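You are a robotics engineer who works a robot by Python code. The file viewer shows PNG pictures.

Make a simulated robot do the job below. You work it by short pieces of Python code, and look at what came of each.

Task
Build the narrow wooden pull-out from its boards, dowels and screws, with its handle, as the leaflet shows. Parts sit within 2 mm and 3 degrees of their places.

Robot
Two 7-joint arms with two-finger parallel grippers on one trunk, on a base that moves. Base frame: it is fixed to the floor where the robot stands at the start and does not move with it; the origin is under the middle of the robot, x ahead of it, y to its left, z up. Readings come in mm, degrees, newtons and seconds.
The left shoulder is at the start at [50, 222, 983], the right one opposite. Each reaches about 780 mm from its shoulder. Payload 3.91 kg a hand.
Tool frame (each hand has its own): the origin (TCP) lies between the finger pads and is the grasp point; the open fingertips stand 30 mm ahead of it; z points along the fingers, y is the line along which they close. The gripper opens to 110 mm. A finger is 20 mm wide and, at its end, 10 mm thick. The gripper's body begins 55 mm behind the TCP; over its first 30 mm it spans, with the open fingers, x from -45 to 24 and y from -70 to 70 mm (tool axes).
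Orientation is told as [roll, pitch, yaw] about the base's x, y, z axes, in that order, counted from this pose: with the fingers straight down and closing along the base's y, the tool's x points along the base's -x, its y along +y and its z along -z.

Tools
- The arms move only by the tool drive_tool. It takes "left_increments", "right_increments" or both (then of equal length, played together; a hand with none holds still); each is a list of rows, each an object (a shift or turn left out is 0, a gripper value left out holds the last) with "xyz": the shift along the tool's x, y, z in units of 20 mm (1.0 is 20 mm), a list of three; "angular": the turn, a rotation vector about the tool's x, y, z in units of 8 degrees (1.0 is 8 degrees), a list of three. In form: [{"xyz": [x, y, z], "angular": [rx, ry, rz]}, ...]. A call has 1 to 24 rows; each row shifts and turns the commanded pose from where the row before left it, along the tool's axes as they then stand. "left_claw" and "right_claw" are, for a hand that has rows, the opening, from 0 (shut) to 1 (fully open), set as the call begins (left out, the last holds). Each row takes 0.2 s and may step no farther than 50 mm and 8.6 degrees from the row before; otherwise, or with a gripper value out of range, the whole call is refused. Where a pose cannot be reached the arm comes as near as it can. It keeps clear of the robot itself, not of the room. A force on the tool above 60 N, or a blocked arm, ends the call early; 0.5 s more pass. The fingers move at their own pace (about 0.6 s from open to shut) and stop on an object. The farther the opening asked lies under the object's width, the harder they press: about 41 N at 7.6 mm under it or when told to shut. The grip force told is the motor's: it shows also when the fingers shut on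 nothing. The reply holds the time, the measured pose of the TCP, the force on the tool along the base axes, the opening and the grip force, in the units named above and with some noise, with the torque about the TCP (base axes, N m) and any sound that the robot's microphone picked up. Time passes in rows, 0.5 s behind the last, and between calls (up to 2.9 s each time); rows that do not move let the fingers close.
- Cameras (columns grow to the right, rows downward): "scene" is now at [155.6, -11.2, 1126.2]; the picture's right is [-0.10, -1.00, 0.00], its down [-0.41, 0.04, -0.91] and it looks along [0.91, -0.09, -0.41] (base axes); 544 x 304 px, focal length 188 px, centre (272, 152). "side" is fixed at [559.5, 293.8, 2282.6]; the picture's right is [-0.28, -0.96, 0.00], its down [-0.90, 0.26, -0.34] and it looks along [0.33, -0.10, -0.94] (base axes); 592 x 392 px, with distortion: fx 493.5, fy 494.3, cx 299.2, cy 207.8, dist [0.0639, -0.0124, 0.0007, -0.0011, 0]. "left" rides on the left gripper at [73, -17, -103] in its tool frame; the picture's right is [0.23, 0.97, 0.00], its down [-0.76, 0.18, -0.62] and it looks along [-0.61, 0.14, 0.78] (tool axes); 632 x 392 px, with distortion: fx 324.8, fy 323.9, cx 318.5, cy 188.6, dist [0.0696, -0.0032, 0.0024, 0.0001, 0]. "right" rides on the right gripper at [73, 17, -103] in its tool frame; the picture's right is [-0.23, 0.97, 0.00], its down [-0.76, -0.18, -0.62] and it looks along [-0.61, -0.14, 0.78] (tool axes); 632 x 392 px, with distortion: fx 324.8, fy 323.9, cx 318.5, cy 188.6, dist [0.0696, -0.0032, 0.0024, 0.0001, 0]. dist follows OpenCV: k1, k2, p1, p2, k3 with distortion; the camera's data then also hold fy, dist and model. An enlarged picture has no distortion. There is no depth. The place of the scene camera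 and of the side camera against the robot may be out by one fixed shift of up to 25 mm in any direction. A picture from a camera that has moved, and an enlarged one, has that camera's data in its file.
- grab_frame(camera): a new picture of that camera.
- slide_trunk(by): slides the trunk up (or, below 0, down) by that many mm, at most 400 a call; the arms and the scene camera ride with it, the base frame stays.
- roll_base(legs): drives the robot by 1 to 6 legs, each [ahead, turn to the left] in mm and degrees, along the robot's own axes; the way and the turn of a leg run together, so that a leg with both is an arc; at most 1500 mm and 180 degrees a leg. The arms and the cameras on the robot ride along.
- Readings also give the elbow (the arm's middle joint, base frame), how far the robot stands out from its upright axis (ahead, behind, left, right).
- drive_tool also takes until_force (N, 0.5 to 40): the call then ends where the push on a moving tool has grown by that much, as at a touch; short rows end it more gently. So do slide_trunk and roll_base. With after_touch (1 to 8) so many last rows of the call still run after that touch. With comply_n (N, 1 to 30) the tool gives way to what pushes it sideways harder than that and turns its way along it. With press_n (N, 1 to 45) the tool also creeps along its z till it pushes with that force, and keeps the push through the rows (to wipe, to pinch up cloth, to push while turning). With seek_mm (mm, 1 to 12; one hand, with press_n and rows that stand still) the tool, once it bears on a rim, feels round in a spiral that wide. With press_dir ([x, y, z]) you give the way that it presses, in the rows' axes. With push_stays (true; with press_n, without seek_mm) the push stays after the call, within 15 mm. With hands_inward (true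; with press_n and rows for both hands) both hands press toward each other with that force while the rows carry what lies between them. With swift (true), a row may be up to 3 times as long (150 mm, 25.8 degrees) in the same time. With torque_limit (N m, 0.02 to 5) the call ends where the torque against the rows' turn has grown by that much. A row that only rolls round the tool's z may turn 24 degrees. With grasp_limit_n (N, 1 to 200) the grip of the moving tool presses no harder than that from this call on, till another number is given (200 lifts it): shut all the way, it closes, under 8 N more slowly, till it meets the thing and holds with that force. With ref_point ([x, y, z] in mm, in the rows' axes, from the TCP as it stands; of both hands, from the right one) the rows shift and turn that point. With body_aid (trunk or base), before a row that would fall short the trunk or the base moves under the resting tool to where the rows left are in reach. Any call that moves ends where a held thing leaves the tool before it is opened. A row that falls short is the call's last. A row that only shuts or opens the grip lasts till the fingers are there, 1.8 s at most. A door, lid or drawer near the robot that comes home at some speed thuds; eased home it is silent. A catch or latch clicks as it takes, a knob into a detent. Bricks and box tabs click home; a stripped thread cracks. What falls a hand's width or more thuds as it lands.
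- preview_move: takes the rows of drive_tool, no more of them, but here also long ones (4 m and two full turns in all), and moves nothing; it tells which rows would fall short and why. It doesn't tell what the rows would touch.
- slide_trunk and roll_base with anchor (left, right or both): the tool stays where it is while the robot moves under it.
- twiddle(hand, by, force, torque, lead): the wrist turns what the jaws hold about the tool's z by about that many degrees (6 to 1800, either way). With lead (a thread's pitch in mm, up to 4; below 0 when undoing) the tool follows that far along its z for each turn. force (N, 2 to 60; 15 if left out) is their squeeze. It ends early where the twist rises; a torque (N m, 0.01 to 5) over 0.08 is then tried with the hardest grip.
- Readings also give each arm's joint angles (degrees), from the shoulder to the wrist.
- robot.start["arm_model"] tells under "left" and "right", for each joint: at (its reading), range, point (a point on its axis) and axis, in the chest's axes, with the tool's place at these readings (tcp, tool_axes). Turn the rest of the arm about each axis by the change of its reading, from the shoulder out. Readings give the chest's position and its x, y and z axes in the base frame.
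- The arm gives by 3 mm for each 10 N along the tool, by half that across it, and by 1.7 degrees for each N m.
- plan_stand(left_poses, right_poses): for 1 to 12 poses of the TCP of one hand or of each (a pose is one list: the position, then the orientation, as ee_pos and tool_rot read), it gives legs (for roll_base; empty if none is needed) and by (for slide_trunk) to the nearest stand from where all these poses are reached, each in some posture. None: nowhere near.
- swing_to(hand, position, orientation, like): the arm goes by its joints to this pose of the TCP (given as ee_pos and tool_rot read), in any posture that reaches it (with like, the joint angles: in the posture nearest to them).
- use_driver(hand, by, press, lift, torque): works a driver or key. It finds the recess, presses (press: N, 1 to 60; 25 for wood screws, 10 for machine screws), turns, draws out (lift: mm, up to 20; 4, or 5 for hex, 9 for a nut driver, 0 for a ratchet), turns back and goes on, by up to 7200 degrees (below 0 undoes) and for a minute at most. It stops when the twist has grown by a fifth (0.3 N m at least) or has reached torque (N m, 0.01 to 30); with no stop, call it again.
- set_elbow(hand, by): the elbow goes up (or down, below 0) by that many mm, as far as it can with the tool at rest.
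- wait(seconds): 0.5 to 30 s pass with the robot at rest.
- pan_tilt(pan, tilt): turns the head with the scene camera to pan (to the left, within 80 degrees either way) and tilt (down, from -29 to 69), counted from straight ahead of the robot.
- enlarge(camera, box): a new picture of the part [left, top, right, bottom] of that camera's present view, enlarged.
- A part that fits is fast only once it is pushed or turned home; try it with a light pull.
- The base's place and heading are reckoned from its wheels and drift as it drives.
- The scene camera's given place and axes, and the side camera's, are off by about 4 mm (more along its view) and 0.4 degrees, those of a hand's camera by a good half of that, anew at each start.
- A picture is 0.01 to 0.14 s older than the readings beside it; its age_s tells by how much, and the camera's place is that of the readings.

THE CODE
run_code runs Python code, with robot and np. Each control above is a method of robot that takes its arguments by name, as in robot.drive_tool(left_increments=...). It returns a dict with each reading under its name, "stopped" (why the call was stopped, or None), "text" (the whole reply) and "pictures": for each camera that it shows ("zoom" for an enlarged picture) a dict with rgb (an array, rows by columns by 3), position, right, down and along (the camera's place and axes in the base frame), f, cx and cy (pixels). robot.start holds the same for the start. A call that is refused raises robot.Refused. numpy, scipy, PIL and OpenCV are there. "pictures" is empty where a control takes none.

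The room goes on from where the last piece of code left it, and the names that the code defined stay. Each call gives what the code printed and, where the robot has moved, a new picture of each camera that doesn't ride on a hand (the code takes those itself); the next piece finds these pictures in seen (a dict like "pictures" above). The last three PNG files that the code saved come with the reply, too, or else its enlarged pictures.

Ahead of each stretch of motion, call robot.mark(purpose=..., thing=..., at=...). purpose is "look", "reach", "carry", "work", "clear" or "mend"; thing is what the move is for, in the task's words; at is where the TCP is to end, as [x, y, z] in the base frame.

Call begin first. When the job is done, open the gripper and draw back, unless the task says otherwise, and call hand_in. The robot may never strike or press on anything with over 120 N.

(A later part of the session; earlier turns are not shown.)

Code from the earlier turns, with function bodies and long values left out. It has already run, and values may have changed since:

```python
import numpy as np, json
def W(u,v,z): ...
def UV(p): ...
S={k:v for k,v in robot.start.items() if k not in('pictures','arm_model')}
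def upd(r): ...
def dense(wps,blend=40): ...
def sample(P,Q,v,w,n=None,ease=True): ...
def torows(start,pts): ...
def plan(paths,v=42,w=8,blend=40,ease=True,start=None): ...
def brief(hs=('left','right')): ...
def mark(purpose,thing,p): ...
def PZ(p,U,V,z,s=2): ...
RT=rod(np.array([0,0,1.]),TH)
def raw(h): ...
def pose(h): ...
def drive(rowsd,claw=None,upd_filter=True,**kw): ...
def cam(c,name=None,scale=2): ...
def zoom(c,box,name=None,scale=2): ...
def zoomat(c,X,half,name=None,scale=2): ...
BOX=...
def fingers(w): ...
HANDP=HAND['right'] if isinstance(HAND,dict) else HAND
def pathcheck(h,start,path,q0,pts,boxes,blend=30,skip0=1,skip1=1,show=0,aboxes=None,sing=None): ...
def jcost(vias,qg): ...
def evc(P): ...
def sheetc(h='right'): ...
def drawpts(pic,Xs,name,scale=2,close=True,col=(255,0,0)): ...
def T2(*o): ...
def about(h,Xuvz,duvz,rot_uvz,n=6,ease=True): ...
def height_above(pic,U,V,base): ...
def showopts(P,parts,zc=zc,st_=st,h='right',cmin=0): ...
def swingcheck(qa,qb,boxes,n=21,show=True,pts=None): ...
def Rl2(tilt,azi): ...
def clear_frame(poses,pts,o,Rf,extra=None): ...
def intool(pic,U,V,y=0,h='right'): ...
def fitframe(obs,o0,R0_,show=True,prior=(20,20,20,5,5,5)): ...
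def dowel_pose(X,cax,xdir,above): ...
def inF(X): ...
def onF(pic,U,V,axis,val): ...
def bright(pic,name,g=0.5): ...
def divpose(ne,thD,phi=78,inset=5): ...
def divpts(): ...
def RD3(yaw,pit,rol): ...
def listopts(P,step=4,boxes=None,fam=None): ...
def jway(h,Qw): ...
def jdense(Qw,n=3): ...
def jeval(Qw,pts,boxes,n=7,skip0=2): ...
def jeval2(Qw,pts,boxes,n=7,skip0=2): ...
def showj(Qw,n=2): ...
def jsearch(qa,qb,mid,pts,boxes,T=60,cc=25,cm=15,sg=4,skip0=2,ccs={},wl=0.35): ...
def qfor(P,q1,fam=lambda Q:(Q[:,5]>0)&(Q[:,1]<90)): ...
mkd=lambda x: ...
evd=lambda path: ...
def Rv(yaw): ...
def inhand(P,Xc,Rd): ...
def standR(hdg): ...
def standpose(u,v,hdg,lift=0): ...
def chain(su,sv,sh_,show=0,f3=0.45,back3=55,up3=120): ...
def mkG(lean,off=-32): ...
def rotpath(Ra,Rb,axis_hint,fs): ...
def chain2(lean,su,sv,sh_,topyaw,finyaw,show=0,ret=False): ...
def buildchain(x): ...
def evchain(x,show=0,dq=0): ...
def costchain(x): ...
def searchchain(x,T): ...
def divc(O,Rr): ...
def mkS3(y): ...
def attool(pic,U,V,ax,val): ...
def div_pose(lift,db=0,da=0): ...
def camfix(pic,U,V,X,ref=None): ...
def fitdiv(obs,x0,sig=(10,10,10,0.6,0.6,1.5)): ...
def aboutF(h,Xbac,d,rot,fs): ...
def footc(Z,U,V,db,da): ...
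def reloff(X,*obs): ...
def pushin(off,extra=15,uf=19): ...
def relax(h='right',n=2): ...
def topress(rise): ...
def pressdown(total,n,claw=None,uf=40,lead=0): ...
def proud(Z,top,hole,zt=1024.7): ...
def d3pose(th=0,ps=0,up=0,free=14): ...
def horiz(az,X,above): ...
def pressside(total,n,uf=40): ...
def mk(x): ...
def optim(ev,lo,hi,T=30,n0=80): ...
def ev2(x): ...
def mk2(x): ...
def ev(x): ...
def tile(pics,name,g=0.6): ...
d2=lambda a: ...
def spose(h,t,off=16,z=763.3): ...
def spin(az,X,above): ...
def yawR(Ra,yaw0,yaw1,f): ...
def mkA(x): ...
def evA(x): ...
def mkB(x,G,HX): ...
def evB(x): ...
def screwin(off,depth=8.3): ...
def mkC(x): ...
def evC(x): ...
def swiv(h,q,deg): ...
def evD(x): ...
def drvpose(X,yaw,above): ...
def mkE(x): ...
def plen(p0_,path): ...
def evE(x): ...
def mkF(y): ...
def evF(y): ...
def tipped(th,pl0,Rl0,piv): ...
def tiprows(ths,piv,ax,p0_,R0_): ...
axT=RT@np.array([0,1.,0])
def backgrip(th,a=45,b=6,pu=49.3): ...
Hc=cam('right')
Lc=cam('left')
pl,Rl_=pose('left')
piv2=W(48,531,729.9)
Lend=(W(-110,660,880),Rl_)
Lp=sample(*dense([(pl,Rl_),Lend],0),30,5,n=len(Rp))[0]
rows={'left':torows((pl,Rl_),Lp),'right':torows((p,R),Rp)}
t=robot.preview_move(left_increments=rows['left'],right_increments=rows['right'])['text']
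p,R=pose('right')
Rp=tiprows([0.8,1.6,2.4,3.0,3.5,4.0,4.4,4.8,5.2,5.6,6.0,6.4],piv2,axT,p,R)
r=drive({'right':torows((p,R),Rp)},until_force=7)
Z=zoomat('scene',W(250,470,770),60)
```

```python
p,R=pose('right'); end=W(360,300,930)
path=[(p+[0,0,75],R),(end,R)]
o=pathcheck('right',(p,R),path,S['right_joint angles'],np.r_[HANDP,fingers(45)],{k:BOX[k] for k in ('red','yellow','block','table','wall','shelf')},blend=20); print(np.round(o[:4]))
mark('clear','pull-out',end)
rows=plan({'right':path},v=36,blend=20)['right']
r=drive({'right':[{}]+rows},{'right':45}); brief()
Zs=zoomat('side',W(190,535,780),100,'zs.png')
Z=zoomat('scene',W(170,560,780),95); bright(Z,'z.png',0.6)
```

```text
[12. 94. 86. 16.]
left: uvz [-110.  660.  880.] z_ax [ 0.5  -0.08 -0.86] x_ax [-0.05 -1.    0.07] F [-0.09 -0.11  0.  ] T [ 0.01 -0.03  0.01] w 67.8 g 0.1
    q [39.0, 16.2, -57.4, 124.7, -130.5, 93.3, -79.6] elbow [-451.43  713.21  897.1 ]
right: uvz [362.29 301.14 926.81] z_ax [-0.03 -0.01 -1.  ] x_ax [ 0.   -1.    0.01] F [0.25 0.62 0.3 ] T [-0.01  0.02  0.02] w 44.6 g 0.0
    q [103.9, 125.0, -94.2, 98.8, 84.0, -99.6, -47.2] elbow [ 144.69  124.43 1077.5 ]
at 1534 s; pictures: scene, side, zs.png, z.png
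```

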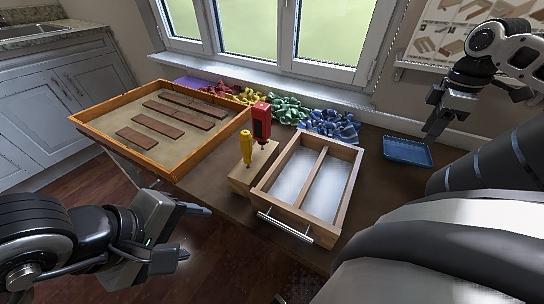

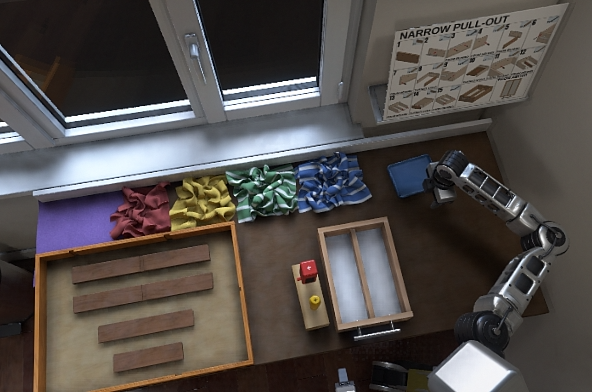

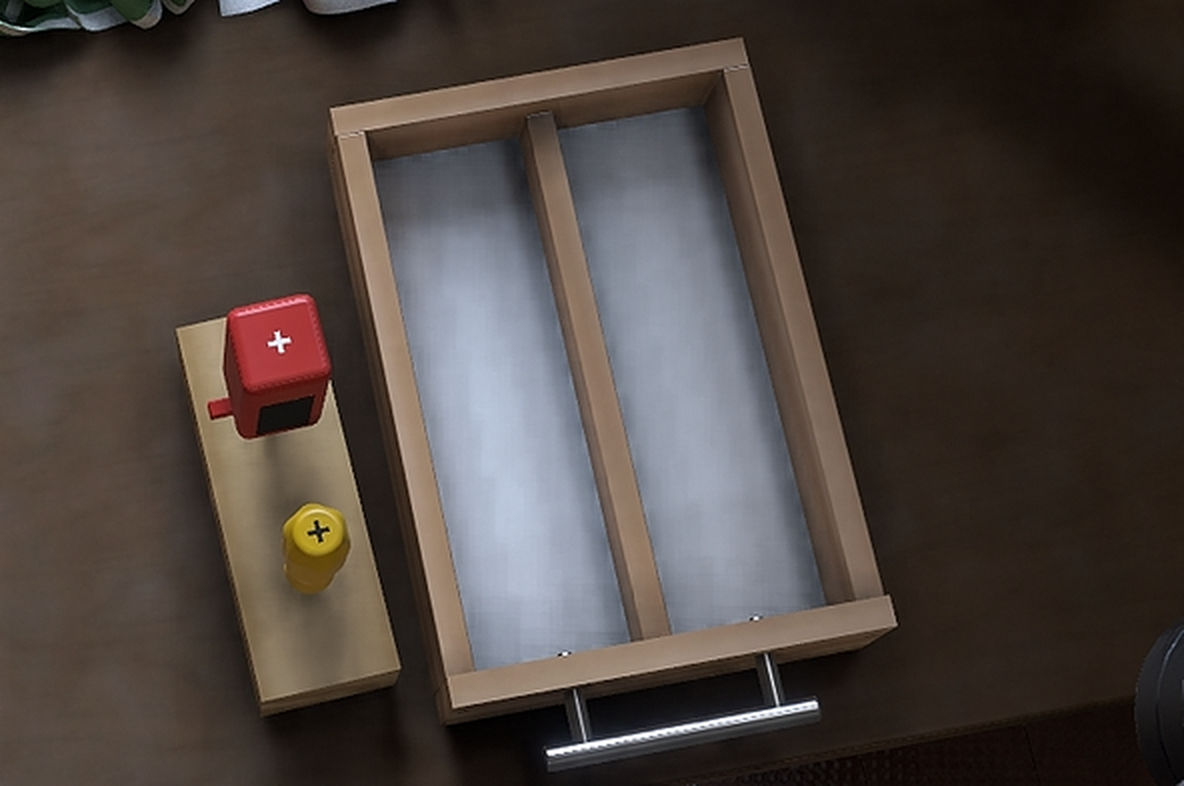

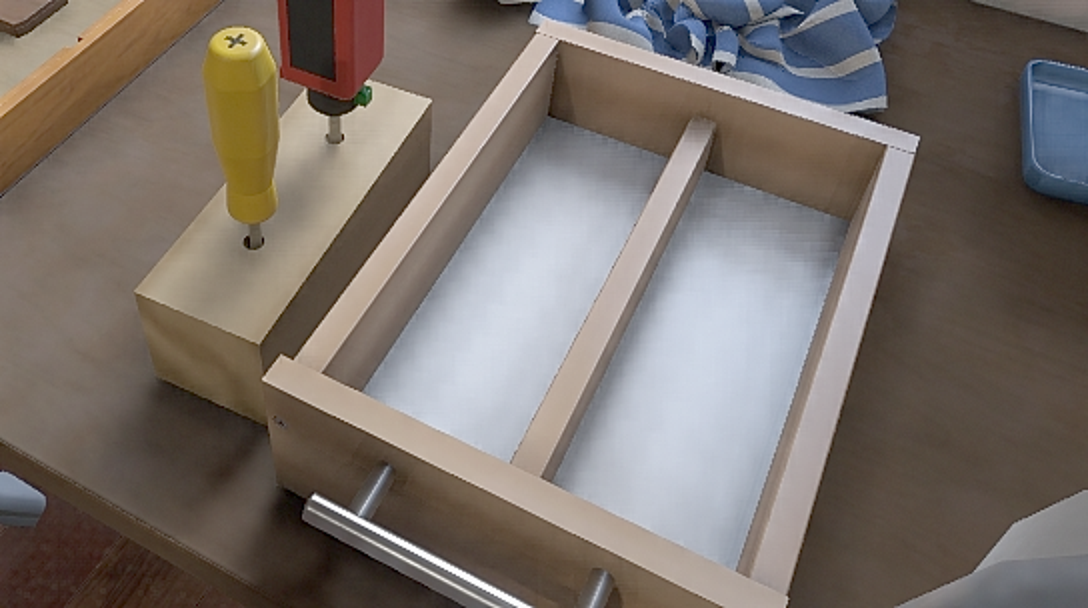

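```python
A=[PZ(Zs,331,108,804.8),PZ(Zs,742,38,804.8),PZ(Zs,897,626,816.8),PZ(Zs,453,708,816.8)]
print(np.round(A,1)); d=lambda i,j: round(float(np.linalg.norm((A[i]-A[j])[:2])),1)
print('sides',d(0,1),d(1,2),d(2,3),d(3,0),'diagonals',d(0,2),d(1,3))
ps=[zoomat('side',W(350,630,800),14),zoomat('side',W(350,435,800),14),zoomat('side',W(55,600,800),18),zoomat('side',W(55,465,800),18)]
tile(ps,'sd.png',0.7)
ps=[zoomat('scene',W(50,625,790),22),zoomat('scene',W(50,437,790),22),zoomat('scene',W(340,531,780),16),zoomat('scene',W(50,531,790),34)]
tile(ps,'sc.png',0.6)
Zl=zoom('side',[380,5,575,125]); bright(Zl,'zl.png',0.8)
```

```text
[[355.4 641.5 804.8]
 [356.6 422.3 804.8]
 [ 46.9 420.2 816.8]
 [ 45.5 640.  816.8]]
sides 219.1 309.7 219.8 309.9 diagonals 379.6 379.7
592 393
544 304
at 1534 s; pictures: sd.png, sc.png, zl.png
```

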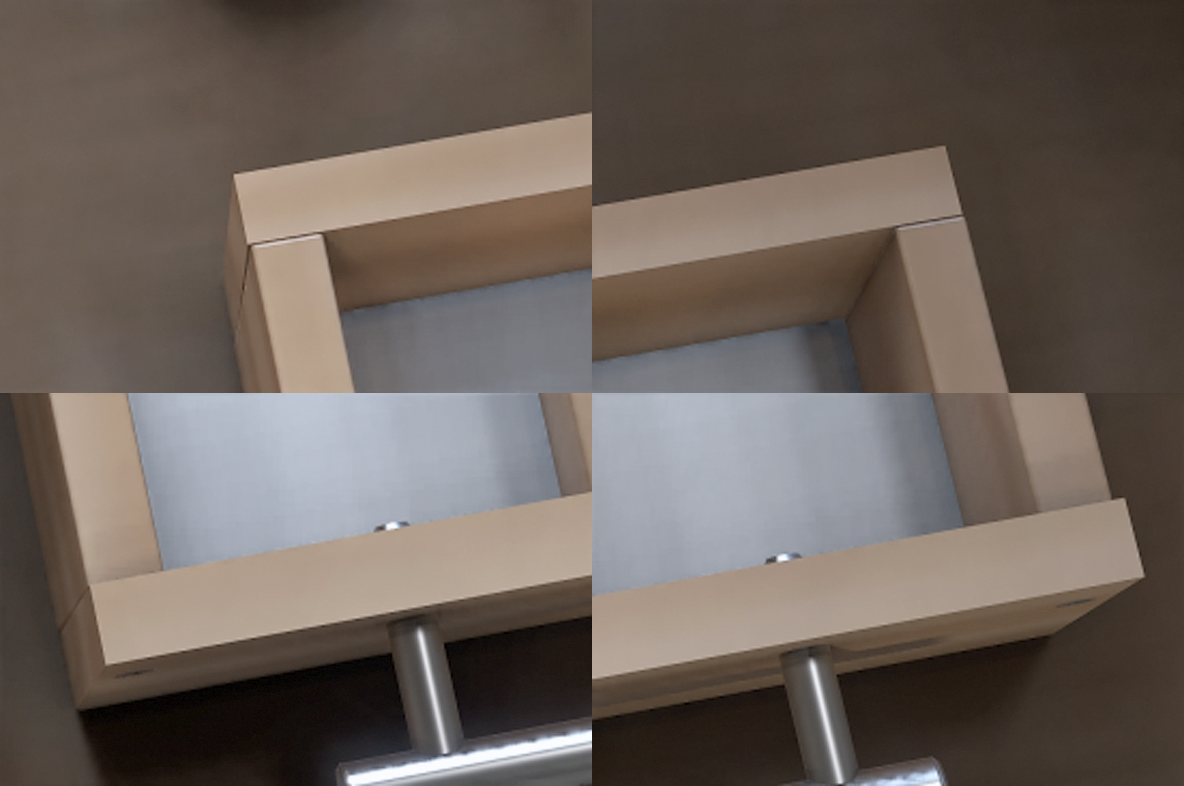

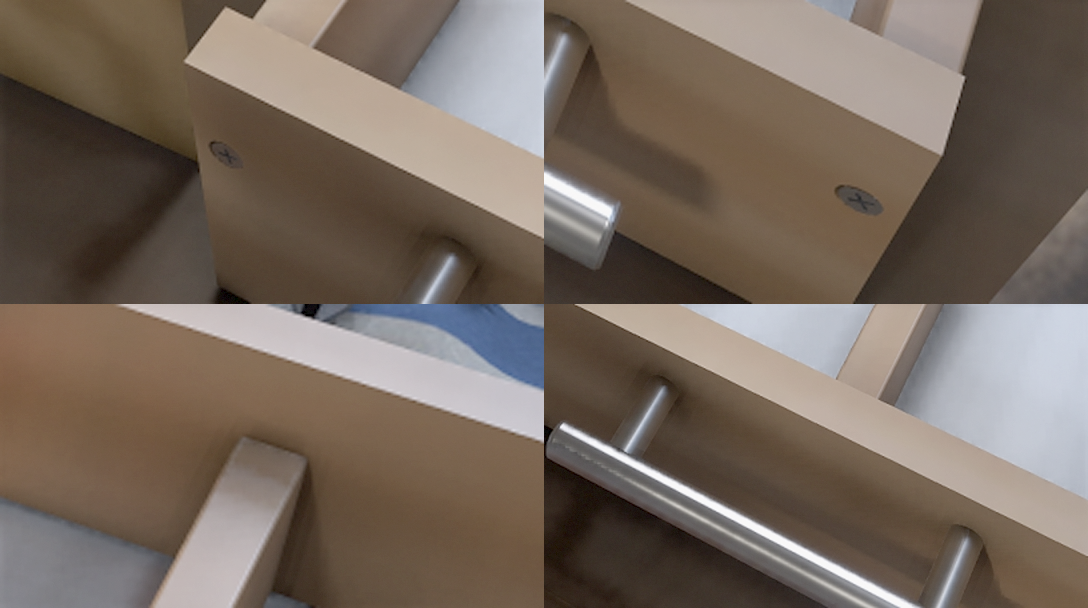

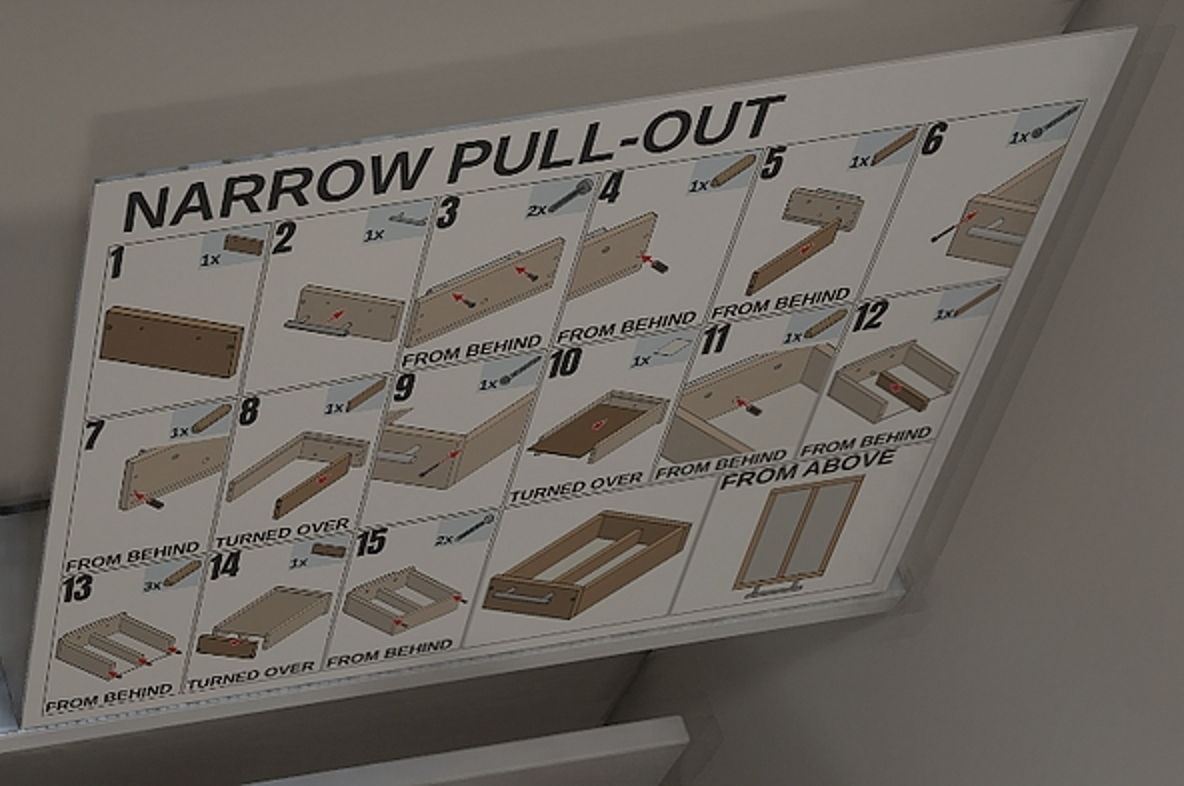

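Request:
hand_in()

```text
Handed in.
```

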